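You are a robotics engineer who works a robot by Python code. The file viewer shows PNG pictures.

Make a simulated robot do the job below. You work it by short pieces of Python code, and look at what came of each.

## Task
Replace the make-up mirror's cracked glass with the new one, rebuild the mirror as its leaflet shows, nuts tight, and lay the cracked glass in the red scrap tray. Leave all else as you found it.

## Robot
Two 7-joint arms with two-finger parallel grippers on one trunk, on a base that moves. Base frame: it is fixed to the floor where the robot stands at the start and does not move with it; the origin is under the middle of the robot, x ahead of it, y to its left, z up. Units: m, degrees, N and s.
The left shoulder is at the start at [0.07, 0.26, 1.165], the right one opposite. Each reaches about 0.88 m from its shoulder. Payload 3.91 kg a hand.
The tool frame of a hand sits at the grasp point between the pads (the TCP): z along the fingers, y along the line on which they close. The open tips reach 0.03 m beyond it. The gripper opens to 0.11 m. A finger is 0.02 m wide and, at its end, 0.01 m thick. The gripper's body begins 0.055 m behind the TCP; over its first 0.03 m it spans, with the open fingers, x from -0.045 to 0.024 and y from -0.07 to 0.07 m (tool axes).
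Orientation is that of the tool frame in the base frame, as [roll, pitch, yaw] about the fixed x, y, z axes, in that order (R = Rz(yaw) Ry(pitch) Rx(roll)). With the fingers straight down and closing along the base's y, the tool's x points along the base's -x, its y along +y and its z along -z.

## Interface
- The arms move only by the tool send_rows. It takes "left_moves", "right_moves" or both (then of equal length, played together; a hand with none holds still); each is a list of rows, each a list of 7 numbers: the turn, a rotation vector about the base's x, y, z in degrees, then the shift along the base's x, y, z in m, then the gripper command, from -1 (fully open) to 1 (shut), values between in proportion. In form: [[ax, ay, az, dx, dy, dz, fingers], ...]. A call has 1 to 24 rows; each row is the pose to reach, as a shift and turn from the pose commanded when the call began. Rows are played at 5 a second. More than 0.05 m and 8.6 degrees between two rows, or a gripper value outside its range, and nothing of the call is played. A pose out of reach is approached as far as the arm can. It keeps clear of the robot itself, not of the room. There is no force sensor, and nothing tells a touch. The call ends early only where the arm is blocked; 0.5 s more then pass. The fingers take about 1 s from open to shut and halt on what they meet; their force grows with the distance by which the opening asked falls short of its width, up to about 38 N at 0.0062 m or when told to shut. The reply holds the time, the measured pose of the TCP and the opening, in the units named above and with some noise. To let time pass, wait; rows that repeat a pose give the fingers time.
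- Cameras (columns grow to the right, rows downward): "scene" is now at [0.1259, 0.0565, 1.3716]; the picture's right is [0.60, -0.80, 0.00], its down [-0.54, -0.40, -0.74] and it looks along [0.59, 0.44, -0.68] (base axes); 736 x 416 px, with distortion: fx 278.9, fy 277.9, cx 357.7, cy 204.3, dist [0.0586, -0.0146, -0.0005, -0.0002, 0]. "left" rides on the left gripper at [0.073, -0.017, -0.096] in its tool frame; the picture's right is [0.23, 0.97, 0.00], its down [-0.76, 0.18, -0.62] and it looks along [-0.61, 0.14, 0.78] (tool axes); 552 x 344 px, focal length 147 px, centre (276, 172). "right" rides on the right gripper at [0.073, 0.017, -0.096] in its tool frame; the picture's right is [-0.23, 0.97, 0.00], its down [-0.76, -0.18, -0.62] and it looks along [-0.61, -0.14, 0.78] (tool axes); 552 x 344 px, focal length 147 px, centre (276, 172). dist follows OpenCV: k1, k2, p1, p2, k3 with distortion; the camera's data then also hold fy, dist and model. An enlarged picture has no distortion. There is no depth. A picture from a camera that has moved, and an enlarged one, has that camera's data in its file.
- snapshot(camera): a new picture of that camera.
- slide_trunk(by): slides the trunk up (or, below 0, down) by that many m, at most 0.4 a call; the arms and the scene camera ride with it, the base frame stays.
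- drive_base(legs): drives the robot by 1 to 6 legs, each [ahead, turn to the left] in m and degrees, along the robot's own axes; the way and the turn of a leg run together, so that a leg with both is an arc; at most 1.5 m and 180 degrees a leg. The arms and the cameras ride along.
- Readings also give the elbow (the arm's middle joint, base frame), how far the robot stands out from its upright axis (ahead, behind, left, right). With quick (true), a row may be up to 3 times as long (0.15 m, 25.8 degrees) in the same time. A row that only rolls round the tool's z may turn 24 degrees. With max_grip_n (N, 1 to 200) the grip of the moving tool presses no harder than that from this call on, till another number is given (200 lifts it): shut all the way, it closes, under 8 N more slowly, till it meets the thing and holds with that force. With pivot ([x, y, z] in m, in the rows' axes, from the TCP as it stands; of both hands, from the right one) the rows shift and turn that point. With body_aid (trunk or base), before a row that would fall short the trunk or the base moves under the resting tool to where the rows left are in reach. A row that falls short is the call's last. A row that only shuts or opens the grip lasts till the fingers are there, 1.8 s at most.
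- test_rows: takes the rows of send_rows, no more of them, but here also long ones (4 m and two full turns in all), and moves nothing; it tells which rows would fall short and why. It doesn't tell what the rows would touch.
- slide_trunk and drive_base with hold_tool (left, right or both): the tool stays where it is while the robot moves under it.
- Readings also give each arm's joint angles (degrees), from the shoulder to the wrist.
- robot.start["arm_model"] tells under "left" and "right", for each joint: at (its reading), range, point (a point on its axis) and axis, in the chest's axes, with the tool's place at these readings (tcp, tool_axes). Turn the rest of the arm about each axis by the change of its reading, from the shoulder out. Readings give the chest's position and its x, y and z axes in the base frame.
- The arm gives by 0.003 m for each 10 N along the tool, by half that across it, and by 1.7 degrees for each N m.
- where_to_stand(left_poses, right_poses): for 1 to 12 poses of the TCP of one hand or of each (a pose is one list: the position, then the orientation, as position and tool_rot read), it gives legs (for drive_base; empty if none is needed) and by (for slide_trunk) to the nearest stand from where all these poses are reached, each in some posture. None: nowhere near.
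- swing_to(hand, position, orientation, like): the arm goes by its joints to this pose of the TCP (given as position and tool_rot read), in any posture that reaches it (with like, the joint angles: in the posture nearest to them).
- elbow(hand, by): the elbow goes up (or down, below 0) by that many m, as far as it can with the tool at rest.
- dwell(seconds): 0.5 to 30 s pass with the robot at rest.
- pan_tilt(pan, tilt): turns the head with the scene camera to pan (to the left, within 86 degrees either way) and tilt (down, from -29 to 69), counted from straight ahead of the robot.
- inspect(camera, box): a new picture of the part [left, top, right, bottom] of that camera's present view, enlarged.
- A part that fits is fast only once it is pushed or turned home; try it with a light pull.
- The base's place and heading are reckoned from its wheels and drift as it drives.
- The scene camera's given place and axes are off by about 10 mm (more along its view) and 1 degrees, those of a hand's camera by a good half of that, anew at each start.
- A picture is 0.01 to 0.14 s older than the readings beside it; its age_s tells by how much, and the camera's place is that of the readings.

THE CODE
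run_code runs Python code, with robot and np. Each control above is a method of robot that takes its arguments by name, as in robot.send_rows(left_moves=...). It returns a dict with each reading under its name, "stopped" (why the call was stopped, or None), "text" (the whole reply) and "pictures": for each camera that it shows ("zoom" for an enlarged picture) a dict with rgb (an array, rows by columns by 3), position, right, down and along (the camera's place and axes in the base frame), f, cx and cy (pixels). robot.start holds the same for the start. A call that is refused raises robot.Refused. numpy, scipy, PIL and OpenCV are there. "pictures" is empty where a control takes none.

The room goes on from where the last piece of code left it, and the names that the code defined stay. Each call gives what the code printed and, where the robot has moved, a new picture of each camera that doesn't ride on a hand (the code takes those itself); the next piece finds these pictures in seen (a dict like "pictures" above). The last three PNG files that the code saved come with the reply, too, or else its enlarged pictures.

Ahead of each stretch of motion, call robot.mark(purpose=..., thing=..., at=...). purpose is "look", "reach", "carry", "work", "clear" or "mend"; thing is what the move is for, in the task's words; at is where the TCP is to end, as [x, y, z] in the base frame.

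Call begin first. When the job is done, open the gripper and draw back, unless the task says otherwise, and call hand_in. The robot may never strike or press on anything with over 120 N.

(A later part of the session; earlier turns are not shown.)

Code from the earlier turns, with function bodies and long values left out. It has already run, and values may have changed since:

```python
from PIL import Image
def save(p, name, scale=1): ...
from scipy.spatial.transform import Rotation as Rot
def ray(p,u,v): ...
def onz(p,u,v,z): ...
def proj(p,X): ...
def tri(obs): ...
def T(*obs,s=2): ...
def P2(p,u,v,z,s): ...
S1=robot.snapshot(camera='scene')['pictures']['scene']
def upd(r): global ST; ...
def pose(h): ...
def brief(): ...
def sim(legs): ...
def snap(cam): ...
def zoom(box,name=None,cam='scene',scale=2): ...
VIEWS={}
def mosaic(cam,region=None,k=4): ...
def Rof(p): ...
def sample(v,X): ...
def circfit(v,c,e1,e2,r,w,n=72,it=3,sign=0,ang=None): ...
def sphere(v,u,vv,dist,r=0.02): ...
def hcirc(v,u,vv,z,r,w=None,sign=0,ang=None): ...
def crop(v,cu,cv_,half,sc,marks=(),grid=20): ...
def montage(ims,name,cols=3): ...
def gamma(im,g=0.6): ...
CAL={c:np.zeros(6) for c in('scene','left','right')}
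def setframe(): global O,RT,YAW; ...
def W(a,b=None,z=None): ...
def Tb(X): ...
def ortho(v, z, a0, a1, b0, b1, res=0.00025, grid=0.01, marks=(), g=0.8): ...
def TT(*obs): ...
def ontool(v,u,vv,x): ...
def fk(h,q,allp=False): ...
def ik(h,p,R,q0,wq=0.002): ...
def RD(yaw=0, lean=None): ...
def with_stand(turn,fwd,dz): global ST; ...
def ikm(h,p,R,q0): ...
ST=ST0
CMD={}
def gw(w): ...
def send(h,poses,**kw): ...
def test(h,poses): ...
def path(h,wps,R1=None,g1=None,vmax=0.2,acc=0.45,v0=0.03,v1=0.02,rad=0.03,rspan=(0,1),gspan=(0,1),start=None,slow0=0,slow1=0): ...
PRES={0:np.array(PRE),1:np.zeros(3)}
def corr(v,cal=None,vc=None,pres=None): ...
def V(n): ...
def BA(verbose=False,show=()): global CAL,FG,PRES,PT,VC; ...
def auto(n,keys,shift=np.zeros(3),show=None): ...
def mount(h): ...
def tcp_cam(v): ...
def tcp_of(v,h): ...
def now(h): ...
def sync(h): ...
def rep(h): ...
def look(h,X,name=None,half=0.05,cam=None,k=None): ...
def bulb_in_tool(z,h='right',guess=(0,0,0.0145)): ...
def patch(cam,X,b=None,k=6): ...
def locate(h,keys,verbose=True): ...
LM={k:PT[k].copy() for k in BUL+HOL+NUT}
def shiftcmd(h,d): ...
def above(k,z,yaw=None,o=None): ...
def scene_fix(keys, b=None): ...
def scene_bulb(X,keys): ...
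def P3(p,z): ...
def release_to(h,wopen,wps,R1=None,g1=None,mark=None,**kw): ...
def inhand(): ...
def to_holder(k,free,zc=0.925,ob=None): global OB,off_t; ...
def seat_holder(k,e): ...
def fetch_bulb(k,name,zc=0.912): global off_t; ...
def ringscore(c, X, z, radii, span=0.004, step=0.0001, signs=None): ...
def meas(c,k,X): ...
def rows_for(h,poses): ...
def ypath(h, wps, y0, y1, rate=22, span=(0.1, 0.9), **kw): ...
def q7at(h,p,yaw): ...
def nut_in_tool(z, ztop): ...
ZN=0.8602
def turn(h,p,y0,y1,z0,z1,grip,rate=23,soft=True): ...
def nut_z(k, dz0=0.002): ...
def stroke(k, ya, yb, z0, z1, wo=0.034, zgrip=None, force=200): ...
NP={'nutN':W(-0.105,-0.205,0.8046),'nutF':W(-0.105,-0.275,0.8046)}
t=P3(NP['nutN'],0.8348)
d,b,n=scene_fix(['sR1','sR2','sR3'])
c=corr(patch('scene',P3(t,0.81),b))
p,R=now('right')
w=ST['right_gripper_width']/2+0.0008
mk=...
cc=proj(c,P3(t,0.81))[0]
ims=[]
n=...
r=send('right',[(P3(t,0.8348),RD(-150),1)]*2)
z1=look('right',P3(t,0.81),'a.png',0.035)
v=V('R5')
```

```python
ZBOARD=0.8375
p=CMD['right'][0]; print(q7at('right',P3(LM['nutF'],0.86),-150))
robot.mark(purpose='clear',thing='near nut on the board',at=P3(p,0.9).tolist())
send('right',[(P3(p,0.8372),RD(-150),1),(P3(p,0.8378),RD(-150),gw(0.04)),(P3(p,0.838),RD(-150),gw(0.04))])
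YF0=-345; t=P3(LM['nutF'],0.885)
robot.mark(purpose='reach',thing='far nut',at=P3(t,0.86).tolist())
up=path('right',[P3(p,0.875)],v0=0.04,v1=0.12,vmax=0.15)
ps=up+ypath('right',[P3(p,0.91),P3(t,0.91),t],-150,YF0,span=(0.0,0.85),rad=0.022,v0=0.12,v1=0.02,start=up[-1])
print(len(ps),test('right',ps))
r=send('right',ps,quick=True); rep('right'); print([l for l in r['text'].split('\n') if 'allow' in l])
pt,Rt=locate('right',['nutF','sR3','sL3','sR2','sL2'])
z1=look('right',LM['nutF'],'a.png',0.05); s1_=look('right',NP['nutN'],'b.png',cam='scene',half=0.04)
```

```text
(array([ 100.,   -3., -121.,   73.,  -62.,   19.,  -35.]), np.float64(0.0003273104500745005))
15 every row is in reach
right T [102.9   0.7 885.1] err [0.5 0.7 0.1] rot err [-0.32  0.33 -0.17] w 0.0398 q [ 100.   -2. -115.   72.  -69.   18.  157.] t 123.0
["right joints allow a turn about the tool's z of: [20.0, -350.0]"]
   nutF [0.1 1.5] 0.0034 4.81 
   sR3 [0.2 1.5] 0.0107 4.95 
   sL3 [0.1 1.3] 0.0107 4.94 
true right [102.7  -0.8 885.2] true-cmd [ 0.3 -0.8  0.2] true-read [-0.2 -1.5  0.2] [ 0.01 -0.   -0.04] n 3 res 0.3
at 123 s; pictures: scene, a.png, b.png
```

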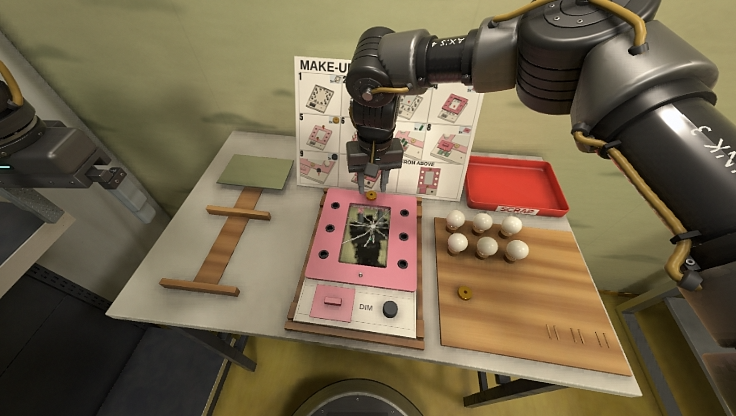

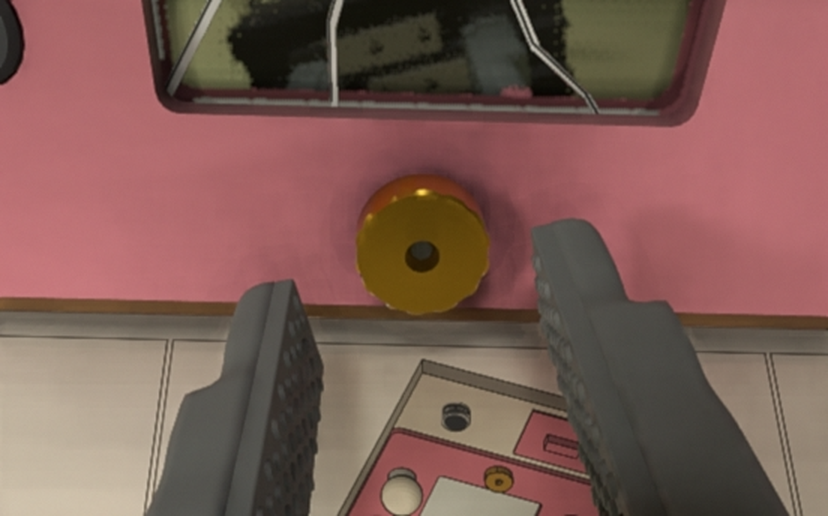

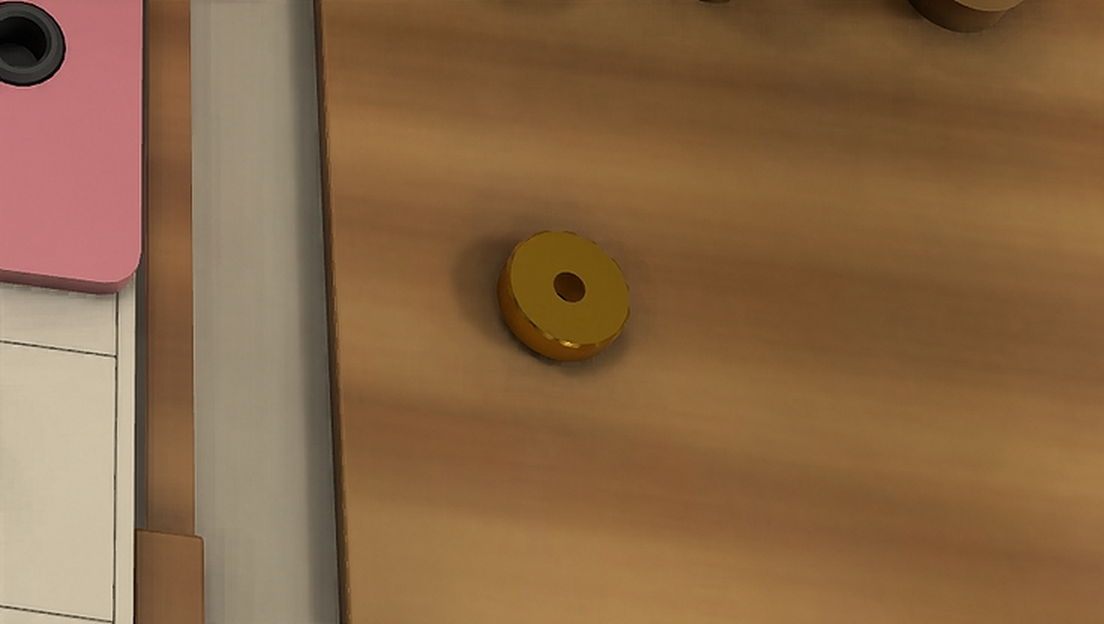

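```python
shiftcmd('right',RT@[0.0003,-0.0008,0.0])
g=P3(LM['nutF'],ZN); YF1=-20
send('right',path('right',[g],vmax=0.06,g1=gw(0.035)))
send('right',[(g,RD(YF0),1)],max_grip_n=200); rep('right')
z0=look('right',LM['nutF'],None,0.035); print(nut_in_tool(z0,ZN-0.8388))
robot.mark(purpose='work',thing='far nut',at=P3(g,ZN+0.005).tolist())
ps=turn('right',g,YF0,YF1,ZN,ZN+0.0015,1,rate=24); print(test('right',ps))
send('right',ps,quick=True); rep('right')
pt,Rt=locate('right',['sR3','sL3','sR2','sL2'])
z1=look('right',LM['nutF'],'a.png',0.035); print(nut_in_tool(z1,ZN-0.8388))
```

```text
right T [101.3   1.6 860.4] err [-1.1  1.6  0.2] rot err [-0.41  0.22 -0.33] w 0.0241 q [  98.   -3. -116.   70.  -68.   16.  157.] t 124.9
(array([-0.55, -0.17, 21.4 ]), 4.9)
every row is in reach
right T [102.4   0.5 860.6] err [ 0.   0.5 -1.1] rot err [0.02 0.   0.32] w 0.0241 q [ 106.   -7. -134.   76.  -47.   26. -156.] t 128.4
   sR3 [0.5 1.3] 0.0107 4.93 
   sL3 [0.4 0.5] 0.0107 4.94 
   sR2 [0.8 1.3] 0.0107 4.95 
true right [101.8  -0.3 861.2] true-cmd [-0.5 -0.3 -0.5] true-read [-0.6 -0.8  0.6] [ 0.    0.01 -0.04] n 3 res 0.2
(array([-0.65, -0.12, 21.4 ]), 4.9)
at 128 s; pictures: scene, a.png
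```

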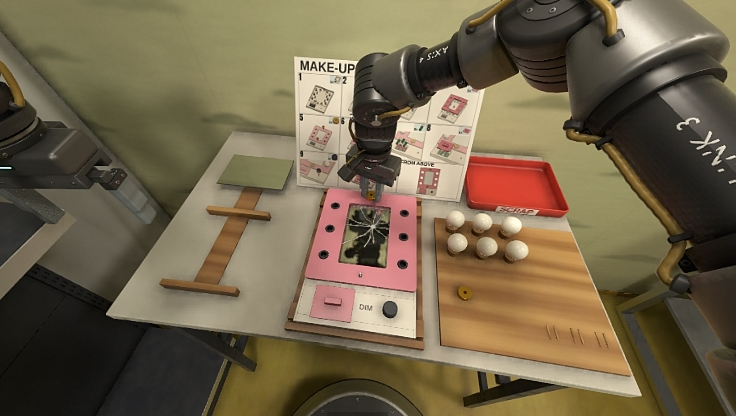

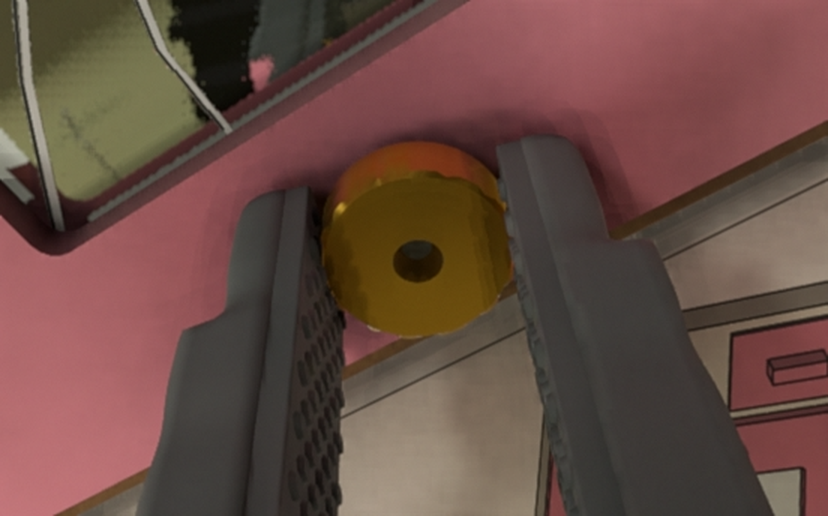

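```python
nstroke=1; zt=0.8612
for i in range(5):
    stroke('nutF',YF0,YF1,zt+0.0003,zt+(0.002 if nstroke<3 else 0.0038)); nstroke+=1
    pt,Rt=locate('right',['sR3','sL3','sR2'],verbose=False); zt=min(pt[2],ZN+0.001*nstroke)
    z1=look('right',LM['nutF'],'a.png',0.035); print(nstroke,nut_in_tool(z1,ZN-0.8388))
    if nstroke>3 and pt[2]-CMD['right'][0][2]>-0.0012: print('free?'); break
```

```text
gripped at 0.0243
right T [104.1  -0.2 862. ] err [ 1.8 -0.2 -1.2] rot err [0.02 0.04 0.14] w 0.0242 q [ 107.   -6. -134.   76.  -48.   26. -156.] t 135.9
true right [102.6  -0.7 862.6] true-cmd [ 0.2 -0.7 -0.6] true-read [-1.6 -0.5  0.6] [-0.    0.02 -0.26] n 3 res 0.3
2 (array([ 0.45, -0.07, 21.4 ]), 4.9)
gripped at 0.0249
right T [102.6  -0.5 862.3] err [ 0.2 -0.5 -1.9] rot err [-0.16  0.04 -0.01] w 0.0249 q [ 107.   -6. -133.   76.  -49.   26. -156.] t 143.8
true right [102.   -0.2 863.1] true-cmd [-0.4 -0.2 -1.1] true-read [-0.7  0.3  0.8] [-0.    0.02 -0.12] n 3 res 0.4
3 (array([-0.45, -0.13, 21.4 ]), 4.9)
gripped at 0.0247
right T [103.1  -0.6 863.7] err [ 0.8 -0.6 -3.2] rot err [-0.02 -0.1   0.14] w 0.0247 q [ 106.   -6. -132.   76.  -50.   25. -157.] t 152.1
true right [102.   -0.4 864.5] true-cmd [-0.3 -0.4 -2.4] true-read [-1.1  0.2  0.8] [ 0.    0.02 -0.09] n 3 res 0.3
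4 (array([ 0.05, -0.05, 21.4 ]), 4.9)
gripped at 0.0247
right T [102.1   2.5 868.5] err [-0.2  2.5  0.5] rot err [-0.09  0.37  0.29] w 0.0247 q [ 108.   -7. -135.   77.  -47.   27. -156.] t 160.1
true right [101.4   0.6 867.8] true-cmd [-0.9  0.6 -0.2] true-read [-0.7 -1.9 -0.7] [ 0.   0.  -0.2] n 3 res 0.3
5 (array([-0.55, -0.03, 21.4 ]), 4.9)
free?
at 160 s; pictures: scene, a.png
```

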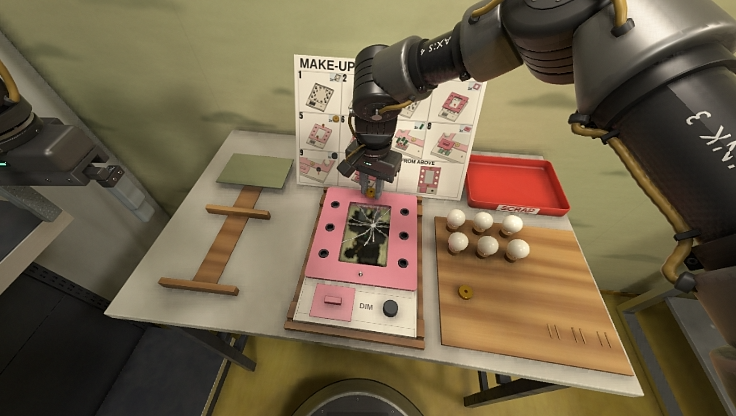

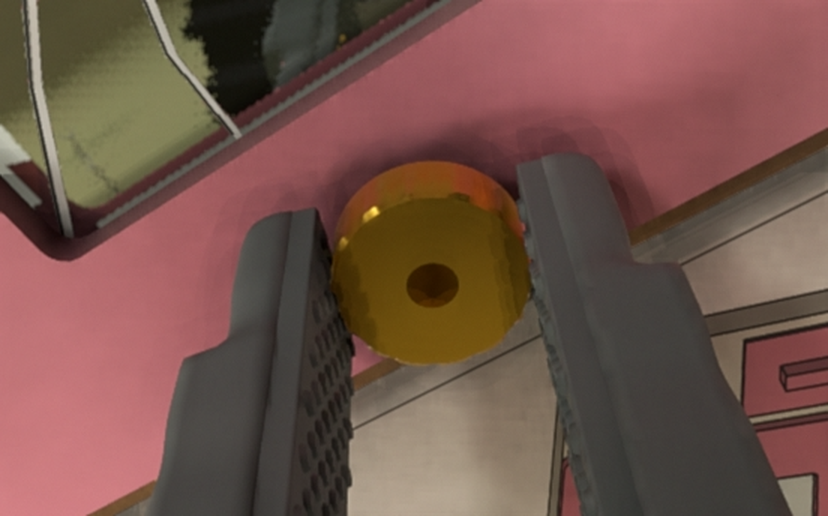

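```python
p=CMD['right'][0]
send('right',[(P3(p,z),RD(YF1),1) for z in(0.870,0.873)]); e=rep('right'); assert e[2]>-3
NP['nutF']=W(-0.09,-0.275,0.8064); t=P3(NP['nutF'],0.8375)
robot.mark(purpose='carry',thing='far nut to the board',at=t.tolist())
p=CMD['right'][0]
up=path('right',[P3(p,0.885)],v0=0.04,v1=0.1,vmax=0.1)
ps=up+ypath('right',[P3(p,0.918),P3(t,0.918),P3(t,0.846)],YF1,-165,span=(0.05,0.8),rad=0.025,v0=0.1,v1=0.035,start=up[-1])
ps+=[(P3(t,z),RD(-165),1) for z in(0.842,0.839,0.8375)]
print(len(ps),test('right',ps)); send('right',ps,quick=True); rep('right')
z1=look('right',P3(t,0.81),'a.png',0.035); print(nut_in_tool(z1,0.02)); s1_=look('right',P3(t,0.81),'b.png',cam='scene')
```

```text
right T [101.9   2.4 872.3] err [-0.4  2.4 -0.7] rot err [-0.02  0.22  0.04] w 0.0247 q [ 108.   -7. -134.   77.  -47.   28. -155.] t 161.0
16 every row is in reach
right T [ -90.7 -272.1  840. ] err [-0.7  2.9  2.5] rot err [ 0.11 -0.36 -0.02] w 0.0247 q [ 102.   40. -126.  140.  -64.  -14.   -4.] t 164.5
(array([ 0.38,  0.06, 20.  ]), 2.8)
at 164 s; pictures: scene, a.png, b.png
```

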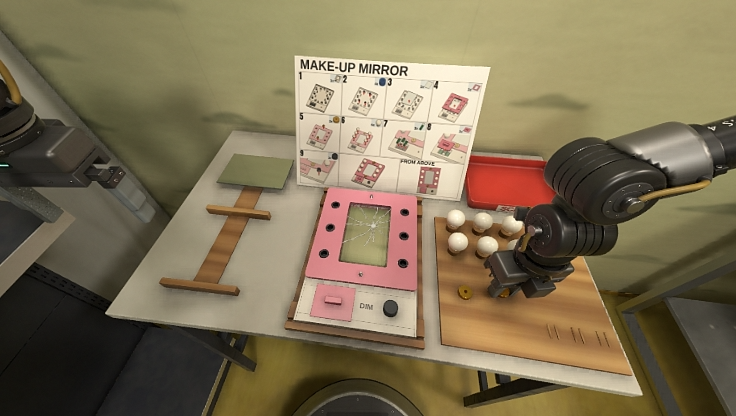

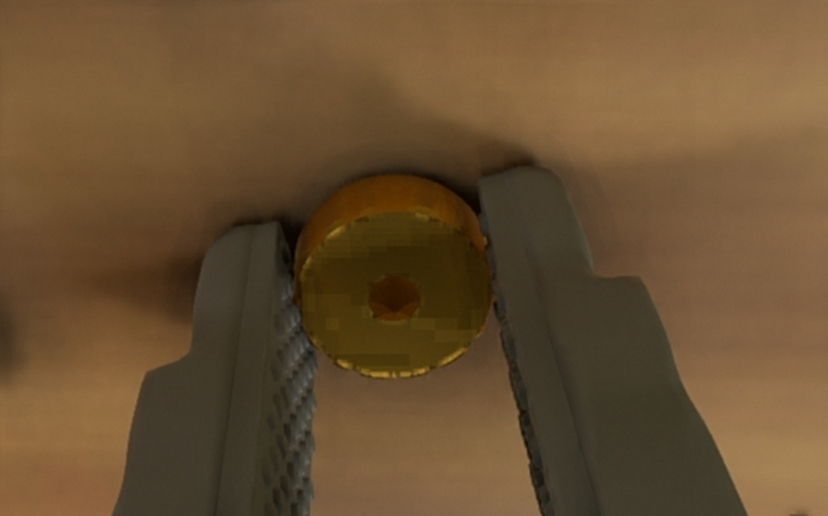

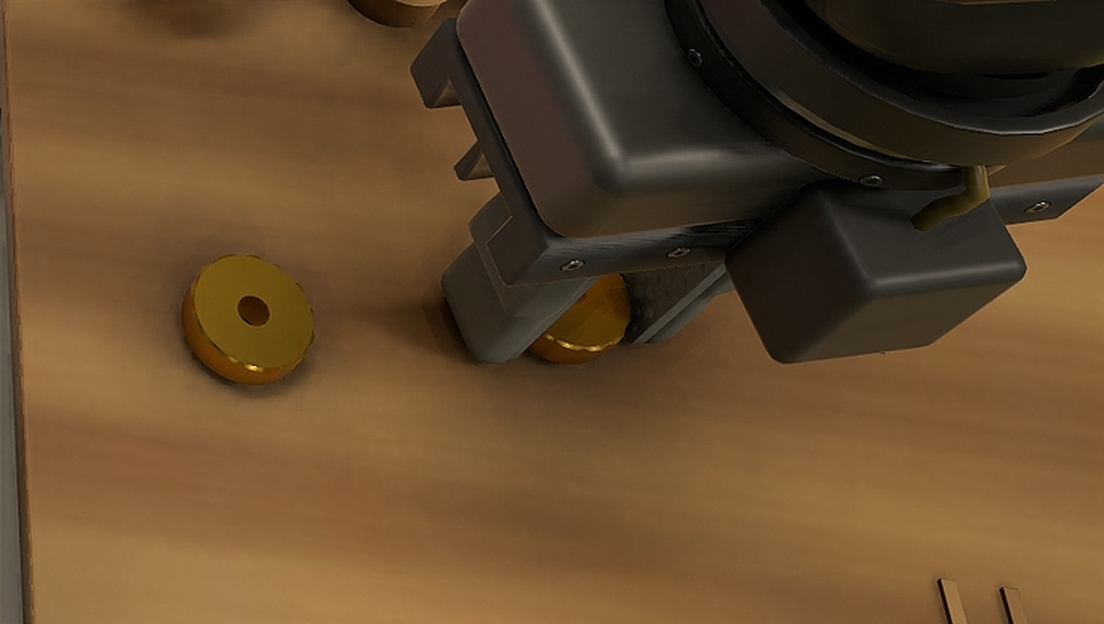

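```python
VIEWS['R6']=mosaic('right',[0,0,552,230],k=4)
v=V('R6'); print(Tb(v['position'])*1000)
montage([ortho(v,0.8064,-0.24,0.02,-0.44,-0.12,res=0.0004,grid=0.02,g=0.6)],'a.png')
d,b,n=scene_fix(['sR1','sR2','sR3']); c=corr(patch('scene',NP['nutN'],b)); c['position']=c['position']+d
for z in(0.8165,0.8185):
    Y,q=ringscore(c,P3(NP['nutN'],z),z,[(0.00335,0)]); Y2,q2=ringscore(v,P3(NP['nutN'],z),z,[(0.00335,0)],span=0.006); print(z,Tb(Y)*1000,q,Tb(Y2)*1000,q2)
```

```text
[ -20.4147 -263.2871  930.4446]
0.8165 [-103.476  -205.3201  816.5   ] 0.049556367099285126 [-106.9635 -201.3986  816.5   ] 0.04829758405685425
0.8185 [-104.3108 -204.6395  818.5   ] 0.04962220788002014 [-105.3952 -202.4137  818.5   ] 0.04831748828291893
at 164 s; pictures: a.png
```

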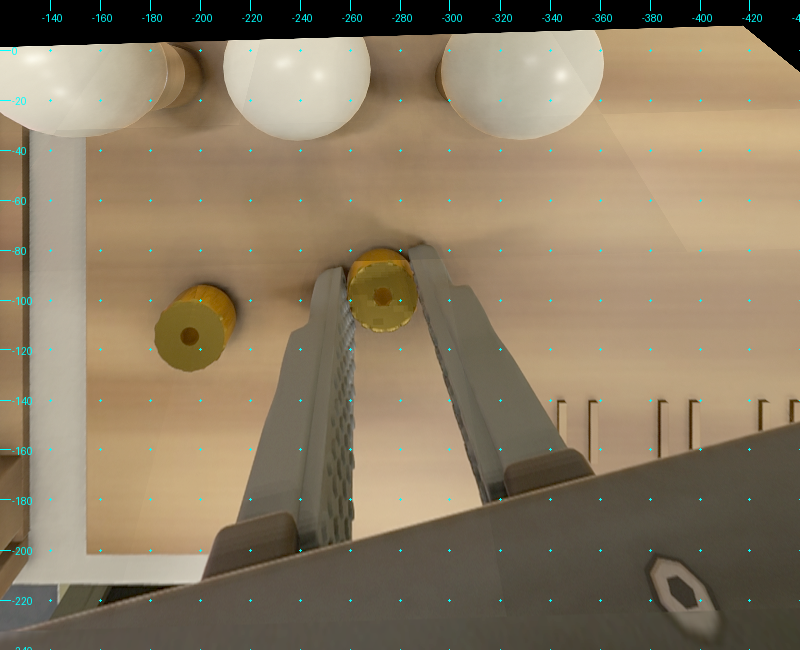

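```python
p=CMD['right'][0]; park=W(-0.05,-0.29,0.96)
robot.mark(purpose='clear',thing='far nut on the board',at=park.tolist())
send('right',[(p,RD(-165),gw(0.04))])
send('right',path('right',[P3(p,0.91),park],R1=RD(-180),g1=-1,rspan=(0.4,1),gspan=(0.4,1),rad=0.04,v0=0.05,v1=0.05)); rep('right')
brief()
for yaw in(180,):
    for P_ in[(0,0.08,0.92),(0,0.08,0.85),(-0.061,0.39,0.85),(0.158,0.311,0.85),(0,0,0.84)]:
        q,e,m=ikm('left',W(*P_),RD(yaw).as_matrix(),np.array([100,14,-115,100,-64,5,0.])); print(P_,q.round(),round(e,1),round(m),Tb(fk('left',q,True)[2][3]).round(2))
sync('left')
print(test('left',[(W(0,0.08,0.95),RD(0),0)]))
print(test('left',[(W(-0.05,0.2,1.0),RD(-90),0),(W(0,0.08,0.95),RD(-180),0)]))
print(test('left',[(W(-0.05,0.2,1.0),RD(90),0),(W(0,0.08,0.95),RD(180),0)]))
```

```text
right T [ -51.4 -288.6  962. ] err [-1.4  1.4  2. ] rot err [-0.15 -0.06  0.06] w 0.11 q [ 123.   46. -121.  138.  -70.   10.    5.] t 166.5
left [0.3943, 0.6487, 1.0609] [180.0, 0.1, -155.0] w 0.1103 q [-21.9, 136.6, 31.2, 137.0, -56.7, 27.9, 167.4]
right [0.6856, 0.0732, 0.9621] [179.8, -0.1, 17.4] w 0.11 q [123.0, 45.7, -121.0, 137.6, -69.5, 10.5, 5.2]
t 166.5 stopped None chest [0.2106, 0.1805, 1.1612] base [0.2147, 0.1796, 25.1]
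(0, 0.08, 0.92) [ 110.    7. -115.  103.  -64.   14.   -2.] 0.0 20 [-0.08  0.29  1.28]
(0, 0.08, 0.85) [ 100.    6. -116.  100.  -64.    6.   -5.] 0.0 20 [-0.07  0.28  1.22]
(-0.061, 0.39, 0.85) [ 107.   50. -127.  112.  -64.    1.  -39.] 0.0 20 [-0.22  0.53  1.22]
(0.158, 0.311, 0.85) [  96.   14. -127.   51.  -64.   27.  -56.] 0.0 20 [-0.08  0.34  1.18]
(0, 0, 0.84) [  98.   -6. -115.   91.  -65.    8.   -1.] 0.0 17 [-0.06  0.21  1.2 ]
left hand would fall short: row 1 (row 1: joint 2, 7 at its end (1 is at the shoulder); short by 0.284 m and 6.0 degrees; another posture of the arm reaches the last pose; with body_aid the robot looks for a place from which the rows are in reach)
left hand would fall short: row 1, 2 (row 1: joint 1, 2, 5 at its end (1 is at the shoulder); short by 0.03 m and 15.0 degrees; another posture of the arm reaches the last pose; with body_aid the robot looks for a place from which the rows are in reach)
left hand would fall short: row 1, 2 (row 1: joint 2, 7 at its end (1 is at the shoulder); short by 0.182 m and 78.0 degrees; another posture of the arm reaches the last pose; with body_aid the robot looks for a place from which the rows are in reach)
at 166 s; pictures: scene
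```

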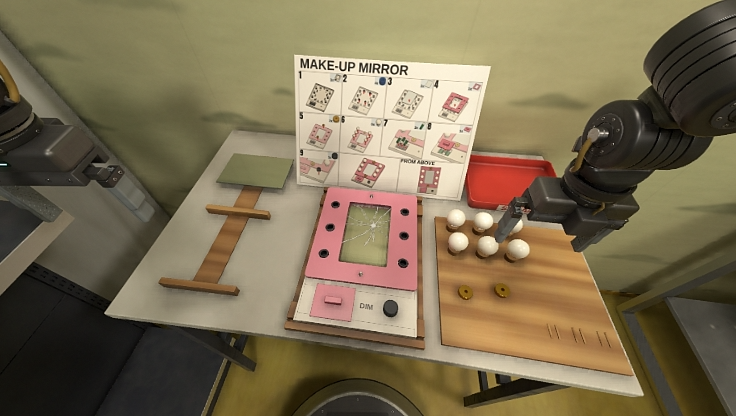

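```python
q0=np.array(ST['left_joint angles'])
for P_ in[(-0.05,0.12,1.0),(-0.1,0.25,1.05),(-0.02,0.08,0.98)]:
  for yaw in(180,):
    q1,e,m=ikm('left',W(*P_),RD(yaw).as_matrix(),np.array([110,14,-115,100,-64,5,0.])); print(P_,q1.round(),e)
    for s in np.linspace(0,1,11):
        p,R,P=fk('left',q0+(q1-q0)*s,True); print('  ',round(s,1),'tcp',Tb(p).round(2),'wrist',Tb(P[5]).round(2),'elbow',Tb(P[3]).round(2),'z',(R[:,2]@RT).round(1))
```

```text
(-0.05, 0.12, 1.0) [ 122.   15. -112.  118.  -64.   21.    5.] 1.60933859421853e-06
   0.0 tcp [-0.16  0.35  1.06] wrist [-0.16  0.35  1.25] elbow [-0.34  0.49  1.42] z [-0.  0. -1.]
   0.1 tcp [-0.17  0.4   1.06] wrist [-0.19  0.42  1.25] elbow [-0.42  0.54  1.38] z [ 0.1 -0.1 -1. ]
   0.2 tcp [-0.18  0.42  1.04] wrist [-0.22  0.47  1.22] elbow [-0.47  0.57  1.31] z [ 0.2 -0.3 -0.9]
   0.3 tcp [-0.17  0.41  1.02] wrist [-0.22  0.49  1.18] elbow [-0.48  0.59  1.23] z [ 0.3 -0.5 -0.8]
   0.4 tcp [-0.14  0.36  0.99] wrist [-0.2   0.48  1.13] elbow [-0.45  0.6   1.16] z [ 0.3 -0.6 -0.7]
   0.5 tcp [-0.11  0.3   0.98] wrist [-0.15  0.44  1.1 ] elbow [-0.38  0.6   1.11] z [ 0.2 -0.7 -0.7]
   0.6 tcp [-0.09  0.23  0.98] wrist [-0.1   0.37  1.1 ] elbow [-0.3   0.57  1.09] z [ 0.1 -0.8 -0.6]
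   0.7 tcp [-0.08  0.16  0.99] wrist [-0.07  0.3   1.12] elbow [-0.22  0.53  1.12] z [-0.1 -0.7 -0.7]
   0.8 tcp [-0.08  0.12  0.99] wrist [-0.05  0.22  1.14] elbow [-0.16  0.48  1.18] z [-0.1 -0.6 -0.8]
   0.9 tcp [-0.07  0.1   0.99] wrist [-0.05  0.16  1.17] elbow [-0.12  0.41  1.26] z [-0.1 -0.3 -0.9]
   1.0 tcp [-0.05  0.12  1.  ] wrist [-0.05  0.12  1.19] elbow [-0.12  0.34  1.35] z [-0. -0. -1.]
(-0.1, 0.25, 1.05) [ 136.   35. -121.  131.  -64.   27.   -6.] 0.0009143087406243804
   0.0 tcp [-0.16  0.35  1.06] wrist [-0.16  0.35  1.25] elbow [-0.34  0.49  1.42] z [-0.  0. -1.]
   0.1 tcp [-0.18  0.4   1.07] wrist [-0.2   0.42  1.26] elbow [-0.42  0.53  1.39] z [ 0.1 -0.1 -1. ]
   0.2 tcp [-0.19  0.42  1.06] wrist [-0.23  0.46  1.24] elbow [-0.48  0.56  1.33] z [ 0.2 -0.2 -1. ]
   0.3 tcp [-0.19  0.41  1.03] wrist [-0.24  0.48  1.2 ] elbow [-0.5   0.58  1.26] z [ 0.3 -0.4 -0.9]
   0.4 tcp [-0.18  0.38  1.01] wrist [-0.23  0.48  1.16] elbow [-0.48  0.6   1.2 ] z [ 0.3 -0.5 -0.8]
   0.5 tcp [-0.16  0.33  1.  ] wrist [-0.2   0.45  1.14] elbow [-0.43  0.6   1.15] z [ 0.2 -0.7 -0.7]
   0.6 tcp [-0.14  0.28  1.  ] wrist [-0.16  0.41  1.14] elbow [-0.37  0.6   1.14] z [ 0.1 -0.7 -0.7]
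   0.7 tcp [-0.13  0.23  1.01] wrist [-0.13  0.36  1.15] elbow [-0.3   0.58  1.17] z [-0.  -0.7 -0.8]
   0.8 tcp [-0.12  0.21  1.01] wrist [-0.11  0.31  1.18] elbow [-0.24  0.54  1.22] z [-0.1 -0.5 -0.9]
   0.9 tcp [-0.11  0.22  1.02] wrist [-0.1   0.27  1.21] elbow [-0.22  0.5   1.3 ] z [-0.1 -0.3 -1. ]
   1.0 tcp [-0.1   0.25  1.05] wrist [-0.1   0.25  1.24] elbow [-0.23  0.45  1.39] z [-0. -0. -1.]
(-0.02, 0.08, 0.98) [ 118.    8. -112.  109.  -64.   20.    2.] 1.572998253727708e-06
   0.0 tcp [-0.16  0.35  1.06] wrist [-0.16  0.35  1.25] elbow [-0.34  0.49  1.42] z [-0.  0. -1.]
   0.1 tcp [-0.17  0.4   1.06] wrist [-0.19  0.43  1.25] elbow [-0.42  0.54  1.37] z [ 0.1 -0.1 -1. ]
   0.2 tcp [-0.17  0.42  1.04] wrist [-0.21  0.48  1.22] elbow [-0.47  0.58  1.3 ] z [ 0.2 -0.3 -0.9]
   0.3 tcp [-0.16  0.41  1.01] wrist [-0.21  0.5   1.16] elbow [-0.47  0.6   1.22] z [ 0.3 -0.5 -0.8]
   0.4 tcp [-0.13  0.37  0.98] wrist [-0.18  0.49  1.11] elbow [-0.44  0.6   1.14] z [ 0.3 -0.6 -0.7]
   0.5 tcp [-0.09  0.3   0.97] wrist [-0.13  0.44  1.08] elbow [-0.37  0.59  1.09] z [ 0.2 -0.8 -0.6]
   0.6 tcp [-0.07  0.22  0.97] wrist [-0.08  0.37  1.08] elbow [-0.28  0.56  1.08] z [ 0.1 -0.8 -0.6]
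   0.7 tcp [-0.06  0.14  0.97] wrist [-0.04  0.28  1.1 ] elbow [-0.2   0.51  1.1 ] z [-0.1 -0.7 -0.7]
   0.8 tcp [-0.05  0.09  0.97] wrist [-0.02  0.2   1.12] elbow [-0.13  0.45  1.16] z [-0.2 -0.6 -0.8]
   0.9 tcp [-0.05  0.07  0.97] wrist [-0.02  0.13  1.15] elbow [-0.1   0.38  1.24] z [-0.1 -0.3 -0.9]
   1.0 tcp [-0.02  0.08  0.98] wrist [-0.02  0.08  1.17] elbow [-0.1   0.29  1.33] z [-0. -0. -1.]
at 166 s; pictures: none, as the robot has not moved
```

```python
tp=W(-0.05,0.13,1.02)
q1,e,m=ikm('left',tp,RD(180).as_matrix(),np.array([120,14,-112,118,-64,20,0.])); print(q1.round(),e)
robot.mark(purpose='reach',thing='pink frame',at=W(0,0.08,0.85).tolist())
r=upd(robot.swing_to(hand='left',position=tp.tolist(),orientation=RD(180).as_euler('xyz',degrees=True).tolist(),like=q1.round(1).tolist())); print(r['text'])
CMD['left']=(tp,RD(180)); rep('left'); rep('right')
LM['studN']=P3(LM['nutN'],0.8355)
pt,Rt=locate('left',['sR1','sL1','sL2','sR2'])
VIEWS['L7']=mosaic('left',[0,0,552,230],k=4); Image.fromarray(VIEWS['L7']['rgb'][:920]).resize((1656,690)).save('a.png')
```

```text
[ 125.   17. -112.  119.  -64.   24.    3.] 4.6696714356791576e-07
Traceback (most recent call last):
  File "code58", line 5, in <module>
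    r=upd(robot.swing_to(hand='left',position=tp.tolist(),orientation=RD(180).as_euler('xyz',degrees=True).tolist(),like=q1.round(1).tolist())); print(r['text'])
          ~~~~~~~~~~~~~~^^^^^^^^^^^^^^^^^^^^^^^^^^^^^^^^^^^^^^^^^^^^^^^^^^^^^^^^^^^^^^^^^^^^^^^^^^^^^^^^^^^^^^^^^^^^^^^^^^^^^^^^^^^^^^^^^^^^^^
Refused: it found no way there; nothing moved
at 166 s; pictures: scene
```

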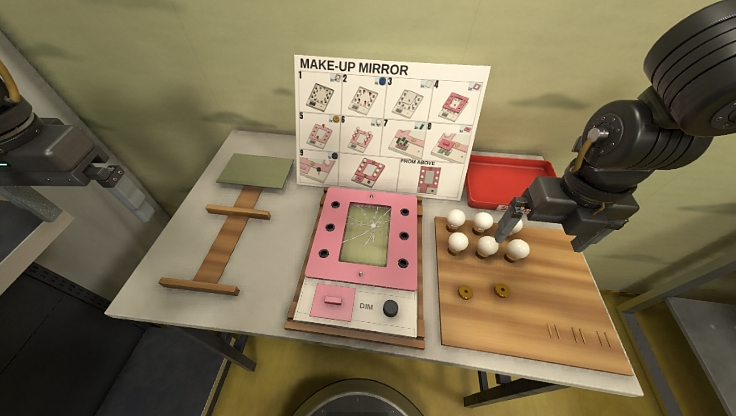

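```python
def simswing(q1):
    out=[]
    for s in np.linspace(0,1,21):
        p,R,P=fk('left',q0+(q1-q0)*s,True); out.append(np.r_[Tb(p),Tb(P[3])])
    o=np.array(out); return o[:,2].min().round(3),o[:,0].max().round(2),o[:,5].min().round(2)
done=False
for P_,yaw in[((-0.05,0.12,1.0),180),((-0.02,0.08,0.98),180),((-0.02,0.08,0.96),180),((-0.05,0.2,0.99),180),((-0.08,0.3,1.0),180),((-0.05,0.12,1.0),90),((-0.05,0.12,1.0),45)]:
    tp=W(*P_); q1,e,m=ikm('left',tp,RD(yaw).as_matrix(),np.array([120,14,-112,118,-64,20,180.-yaw])); print(P_,yaw,q1.round(),simswing(q1))
    try:
        r=upd(robot.swing_to(hand='left',position=tp.tolist(),orientation=RD(yaw).as_euler('xyz',degrees=True).tolist(),like=q1.round(1).tolist())); print(r['text']); done=True; break
    except robot.Refused as ex: print('  refused',ex)
if done: CMD['left']=(tp,RD(yaw)); rep('left')
```

```text
(-0.05, 0.12, 1.0) 180 [ 122.   15. -112.  118.  -64.   21.    5.] (np.float64(0.98), np.float64(-0.05), np.float64(1.09))
  refused it found no way there; nothing moved
(-0.02, 0.08, 0.98) 180 [ 118.    8. -112.  109.  -64.   20.    2.] (np.float64(0.965), np.float64(-0.02), np.float64(1.08))
  refused it found no way there; nothing moved
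(-0.02, 0.08, 0.96) 180 [ 116.    8. -113.  109.  -63.   18.    3.] (np.float64(0.952), np.float64(-0.02), np.float64(1.07))
  refused it found no way there; nothing moved
(-0.05, 0.2, 0.99) 180 [ 123.   26. -118.  122.  -64.   19.   -5.] (np.float64(0.964), np.float64(-0.05), np.float64(1.11))
  refused it found no way there; nothing moved
(-0.08, 0.3, 1.0) 180 [ 131.   40. -128.  127.  -65.   19.  -17.] (np.float64(0.959), np.float64(-0.08), np.float64(1.14))
  refused it found no way there; nothing moved
(-0.05, 0.12, 1.0) 90 [ 128.   12. -121.  119.  -54.   22.  -84.] (np.float64(0.989), np.float64(-0.05), np.float64(1.1))
  refused it found no way there; nothing moved
(-0.05, 0.12, 1.0) 45 [ 122.   15. -112.  118.  -64.   21.  230.] (np.float64(0.98), np.float64(-0.05), np.float64(1.09))
  refused it found no way there; nothing moved
at 166 s; pictures: scene
```

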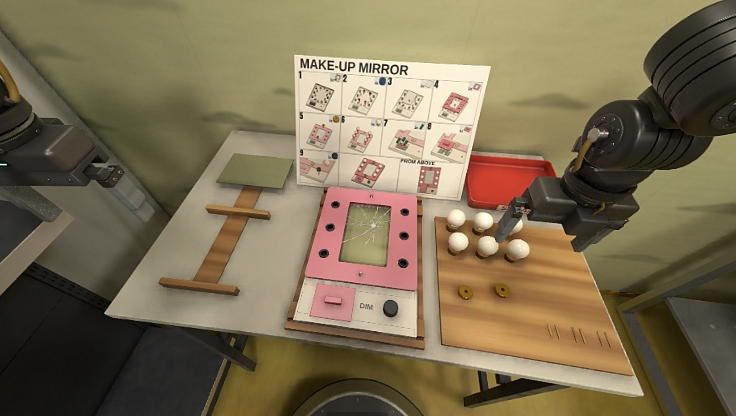

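```python
done=False
for P_,yaw in[((-0.05,0.12,1.0),180),((-0.05,0.12,1.05),180),((-0.05,0.12,1.0),270),((-0.05,0.12,1.0),0)]:
    tp=W(*P_)
    try:
        r=upd(robot.swing_to(hand='left',position=tp.tolist(),orientation=RD(yaw).as_euler('xyz',degrees=True).tolist())); print(P_,yaw,r['text']); done=True; break
    except robot.Refused as ex: print(P_,yaw,'  refused',ex)
if done: CMD['left']=(tp,RD(yaw)); rep('left')
```

```text
(-0.05, 0.12, 1.0) 180   refused it found no way there; nothing moved
(-0.05, 0.12, 1.05) 180   refused it found no way there; nothing moved
(-0.05, 0.12, 1.0) 270   refused it found no way there; nothing moved
(-0.05, 0.12, 1.0) 0   refused it found no way there; nothing moved
at 166 s; pictures: scene
```

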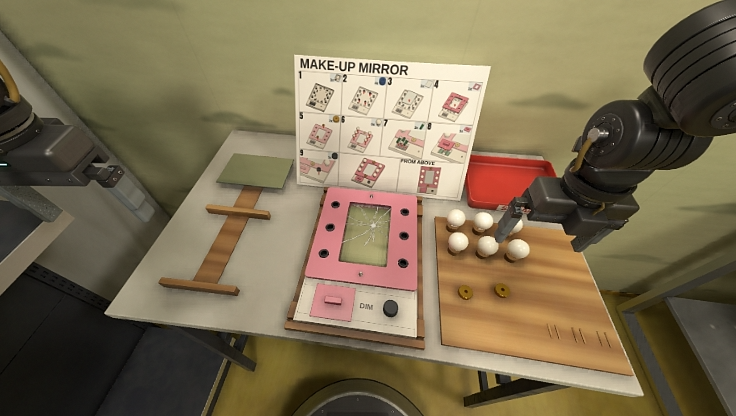

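```python
s1=corr(dict(S1,cam='scene',ep=0),CAL,None,PRES)
for u,w in[(748,604),(550,551),(0,706),(240,830)]: print(Tb(onz(s1,u/2,w/2,0.95)).round(3))
cands=[]
for a in(-0.1,0.0,0.08):
  for b in(0.1,0.2,0.3,0.4):
    for z in(1.03,1.08,1.14):
      for q3 in(-90,-125):
        tp=W(a,b,z); q1,e=ik('left',tp,RD(135).as_matrix(),np.array([125,20,q3,110,-64,20,45.]),wq=0.01)
        if e>1: continue
        m=simswing(q1); sink=min(z,1.06)-m[0]
        cands.append((m[2],sink,(a,b,z),q1))
cands=[c for c in cands if c[1]<0.04]; cands.sort(key=lambda c:-c[0])
for c in cands[:15]: print(c[0],round(c[1],3),c[2],c[3].round())
```

```text
[-0.086  0.529  0.95 ]
[-0.263  0.895  0.95 ]
[-0.903  0.892  0.95 ]
[-0.683  0.524  0.95 ]
1.16 0.033 (-0.1, 0.3, 1.14) [ 141.   42. -111.  121.  -84.   39.  -68.]
1.16 0.033 (-0.1, 0.3, 1.14) [ 152.   38. -128.  122.  -70.   41.  -67.]
1.14 0.037 (-0.1, 0.2, 1.08) [ 139.   28. -117.  129.  -61.   32.  -44.]
1.14 0.02 (-0.1, 0.2, 1.14) [ 136.   30. -101.  123.  -79.   40.  -49.]
1.14 0.015 (-0.1, 0.2, 1.14) [ 147.   27. -118.  124.  -62.   42.  -48.]
1.13 0.003 (-0.1, 0.1, 1.14) [ 145.   15. -111.  120.  -56.   43.  -34.]
1.13 0.03 (-0.1, 0.2, 1.03) [ 133.   27. -119.  132.  -60.   23.  -41.]
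1.12 0.024 (-0.1, 0.1, 1.08) [ 137.   14. -111.  125.  -56.   33.  -30.]
1.12 0.01 (-0.1, 0.1, 1.14) [136.  17. -98. 119. -72.  41. -36.]
1.12 0.038 (-0.1, 0.2, 1.03) [ 122.   31. -103.  132.  -74.   23.  -42.]
1.12 0.039 (0.0, 0.2, 1.14) [ 147.   14. -136.  103.  -51.   47.  -60.]
1.11 0.033 (-0.1, 0.1, 1.08) [128.  16. -98. 124. -70.  31. -32.]
1.11 0.032 (0.0, 0.1, 1.14) [ 139.    8. -118.   98.  -64.   45.  -54.]
1.11 0.024 (0.0, 0.1, 1.14) [ 145.    4. -130.  100.  -47.   49.  -48.]
1.1 0.026 (-0.1, 0.1, 1.03) [ 122.   15. -101.  127.  -69.   23.  -29.]
at 166 s; pictures: none, as the robot has not moved
```

```python
done=False
for c in cands[:12]:
    tp=W(*c[2])
    try:
        r=upd(robot.swing_to(hand='left',position=tp.tolist(),orientation=RD(135).as_euler('xyz',degrees=True).tolist(),like=c[3].round(1).tolist())); print(c[2],r['text']); done=True; break
    except robot.Refused as ex: print(c[2],'  refused',ex)
if done: CMD['left']=(tp,RD(135)); rep('left')
```

```text
(-0.1, 0.3, 1.14)   refused it found no way there; nothing moved
(-0.1, 0.3, 1.14)   refused it found no way there; nothing moved
(-0.1, 0.2, 1.08)   refused it found no way there; nothing moved
(-0.1, 0.2, 1.14)   refused it found no way there; nothing moved
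(-0.1, 0.2, 1.14)   refused it found no way there; nothing moved
(-0.1, 0.1, 1.14)   refused it found no way there; nothing moved
(-0.1, 0.2, 1.03)   refused it found no way there; nothing moved
(-0.1, 0.1, 1.08)   refused it found no way there; nothing moved
(-0.1, 0.1, 1.14)   refused it found no way there; nothing moved
(-0.1, 0.2, 1.03)   refused it found no way there; nothing moved
(0.0, 0.2, 1.14)   refused it found no way there; nothing moved
(-0.1, 0.1, 1.08)   refused it found no way there; nothing moved
at 166 s; pictures: scene
```

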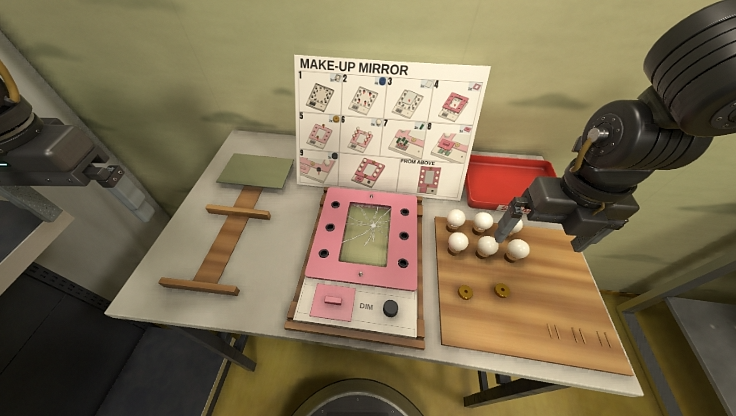

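```python
print(robot.where_to_stand(left_poses=[[*W(0,0.08,0.9).tolist(),*RD(180).as_euler('xyz',degrees=True).tolist()]])['text'])
for P_,yaw in[((-0.05,0.35,1.04),60),((-0.05,0.42,1.02),60),((0.0,0.36,1.0),90),((-0.1,0.3,1.05),60)]:
    q,e=ik('left',W(*P_),RD(yaw).as_matrix(),q0,wq=0.01); print(P_,q.round(),round(e,1),test('left',[(W(*P_),RD(yaw),0)]))
# distances between the left arm and the head along the straight joint way
q1=cands[0][3]; C=np.array(ST['chest axes']).T; c0=np.array(ST['chest position'])
for s in np.linspace(0,1,11):
    q=q0+(q1-q0)*s; p,R,P=fk('left',q,True); print(q.round(),[(C.T@(x-c0)).round(2).tolist() for x in(P[3],P[4],p)])
```

```text
legs: []
by: 0.0
(-0.05, 0.35, 1.04) [-53. 140.  54.  93. -84.  40. 172.] 70.5 left hand would fall short: row 1 (row 1: joint 2, 7 at its end (1 is at the shoulder); short by 0.093 m and 45.0 degrees; another posture of the arm reaches the last pose; with body_aid the robot looks for a place from which the rows are in reach)
(-0.05, 0.42, 1.02) [-54. 130.  55.  95. -84.  30. 172.] 43.9 left hand would fall short: row 1 (row 1: joint 7 at its end (1 is at the shoulder); short by 0.108 m and 42.0 degrees; another posture of the arm reaches the last pose; with body_aid the robot looks for a place from which the rows are in reach)
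(0.0, 0.36, 1.0) [-64. 147.  48.  66. -84.  50. 172.] 109.8 left hand would fall short: row 1 (row 1: joint 2, 7 at its end (1 is at the shoulder); short by 0.152 m and 75.0 degrees; another posture of the arm reaches the last pose; with body_aid the robot looks for a place from which the rows are in reach)
(-0.1, 0.3, 1.05) [-50. 143.  53. 101. -84.  47. 172.] 104.2 left hand would fall short: row 1 (row 1: joint 2, 7 at its end (1 is at the shoulder); short by 0.068 m and 47.0 degrees; another posture of the arm reaches the last pose; with body_aid the robot looks for a place from which the rows are in reach)
[-22. 137.  31. 137. -57.  28. 167.] [[0.2, 0.51, 0.26], [0.33, 0.34, 0.16], [0.36, 0.35, -0.1]]
[ -6. 127.  17. 135. -59.  29. 144.] [[0.12, 0.56, 0.23], [0.29, 0.41, 0.17], [0.35, 0.4, -0.08]]
[ 11. 118.   3. 134. -62.  30. 120.] [[0.07, 0.59, 0.18], [0.26, 0.47, 0.16], [0.34, 0.44, -0.09]]
[ 27. 108. -11. 132. -65.  31.  97.] [[0.05, 0.62, 0.11], [0.25, 0.51, 0.13], [0.33, 0.44, -0.11]]
[ 43.  99. -26. 131. -68.  32.  73.] [[0.06, 0.64, 0.05], [0.26, 0.52, 0.1], [0.34, 0.42, -0.12]]
[ 60.  89. -40. 129. -70.  34.  50.] [[0.1, 0.64, 0.01], [0.29, 0.51, 0.08], [0.36, 0.38, -0.13]]
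[ 76.  80. -54. 128. -73.  35.  26.] [[0.16, 0.63, -0.0], [0.33, 0.48, 0.08], [0.38, 0.34, -0.13]]
[ 92.  70. -68. 126. -76.  36.   3.] [[0.22, 0.61, 0.02], [0.36, 0.44, 0.1], [0.39, 0.3, -0.12]]
[109.  61. -83. 125. -79.  37. -21.] [[0.27, 0.58, 0.07], [0.38, 0.38, 0.14], [0.4, 0.28, -0.09]]
[125.  51. -97. 123. -81.  38. -44.] [[0.29, 0.54, 0.15], [0.38, 0.33, 0.18], [0.41, 0.27, -0.06]]
[ 141.   42. -111.  121.  -84.   39.  -68.] [[0.27, 0.49, 0.23], [0.37, 0.28, 0.23], [0.41, 0.29, -0.02]]
at 166 s; pictures: scene
```

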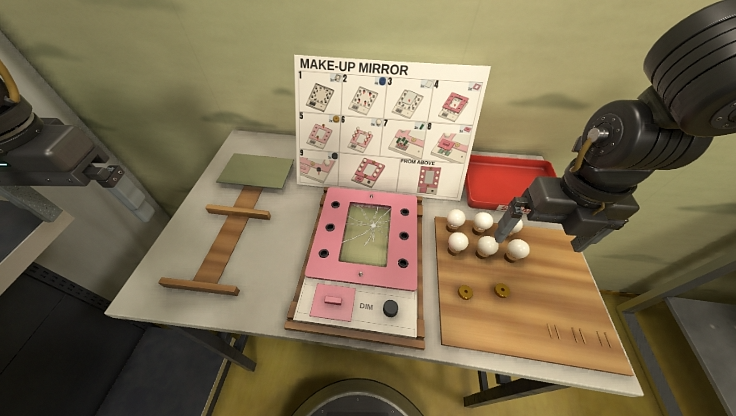

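```python
qE=np.array([133,27,-119,128,-62,25,-8.])
def try_swing(h,q):
    p,R=fk(h,q)
    try:
        r=upd(robot.swing_to(hand=h,position=p.tolist(),orientation=Rot.from_matrix(R).as_euler('xyz',degrees=True).tolist(),like=np.round(q,1).tolist()))
        CMD[h]=(p,Rot.from_matrix(R)); return r
    except robot.Refused as ex: print('  refused',np.round(q),Tb(p).round(2),ex); return None
for s in(0.9,0.8,0.7,0.6,0.5,0.4,0.3,0.2):
    r=try_swing('left',q0+(qE-q0)*s)
    if r: print(s,r['text']); break
```

```text
refused [ 118.   38. -104.  129.  -61.   25.   10.] [-0.1   0.17  1.02] it found no way there; nothing moved
0.8 time_s: 171.0
left_position: [0.494, 0.4954, 1.0104]
left_tool_rot: [155.4, 22.2, 45.7]
left_gripper_width: 0.1103
left_joint angles: [99.9, 48.9, -85.5, 129.7, -63.3, 25.8, 26.9]
left_elbow: [0.2943, 0.798, 1.2111]
right_position: [0.6859, 0.072, 0.9617]
right_tool_rot: [179.8, -0.1, 17.5]
right_gripper_width: 0.11
right_joint angles: [123.3, 45.6, -121.0, 137.7, -69.6, 10.8, 5.2]
right_elbow: [0.717, -0.1505, 1.3019]
trunk travel left (down, up): [-0.671, 0.269]
robot x, y, heading: [0.2147, 0.1796, 25.1]
stands out: [0.49, 0.284, 0.593, 0.59]
chest position: [0.2105, 0.1809, 1.1599]
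chest axes: [[0.9067, 0.4218, -0.0003], [-0.4218, 0.9067, 0.0], [0.0003, 0.0002, 1.0]]
head pan, tilt: [0.0, 52.0]
at 171 s; pictures: scene
```

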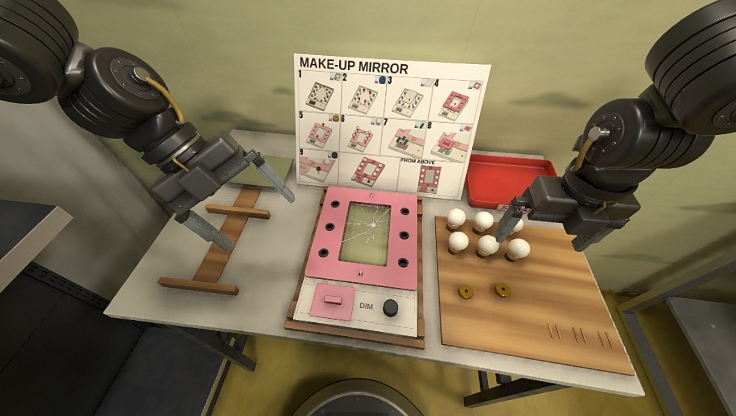

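```python
sync('left')
t=W(0,0.08,0.885)
robot.mark(purpose='reach',thing='pink frame',at=W(0,0.08,0.852).tolist())
ps=path('left',[P3(t,0.95),t],R1=RD(180),g1=gw(0.078),rspan=(0,0.75),gspan=(0,0.7),rad=0.05,v1=0.02,vmax=0.16)
print(len(ps),test('left',ps)); send('left',ps); rep('left')
pt,Rt=locate('left',['sR1','sL1','sL2','sR2','sL3','sR3'])
VIEWS['L7']=mosaic('left',[0,0,552,230],k=4); Image.fromarray(VIEWS['L7']['rgb'][:920]).resize((1656,690)).save('a.png')
VIEWS['S7']=mosaic('scene',[200,130,470,360],k=5); Image.fromarray(VIEWS['S7']['rgb'][700:1750,1000:2350]).save('b.png')
```

```text
9 every row is in reach
left T [  0.6  80.7 885.1] err [0.6 0.7 0.1] rot err [ 0.01 -0.19  0.24] w 0.0788 q [ 103.    7. -111.  102.  -68.    8.   -4.] t 173.1
   sR1 [1.4 1. ] 0.0107 4.82 
   sL1 [0.5 0.3] 0.0107 4.92 
   sL2 [0.3 0.7] 0.0107 4.79 
   sR2 [1.2 1.4] 0.0107 4.91 
   sL3 [0.2 0.9] 0.0107 4.87 
   sR3 [0.8 1.8] 0.0107 4.92 
true left [  0.5  80.2 885.6] true-cmd [0.5 0.2 0.6] true-read [-0.1 -0.5  0.6] [-0.05 -0.04 -0.22] n 6 res 0.4
at 173 s; pictures: scene, a.png, b.png
```

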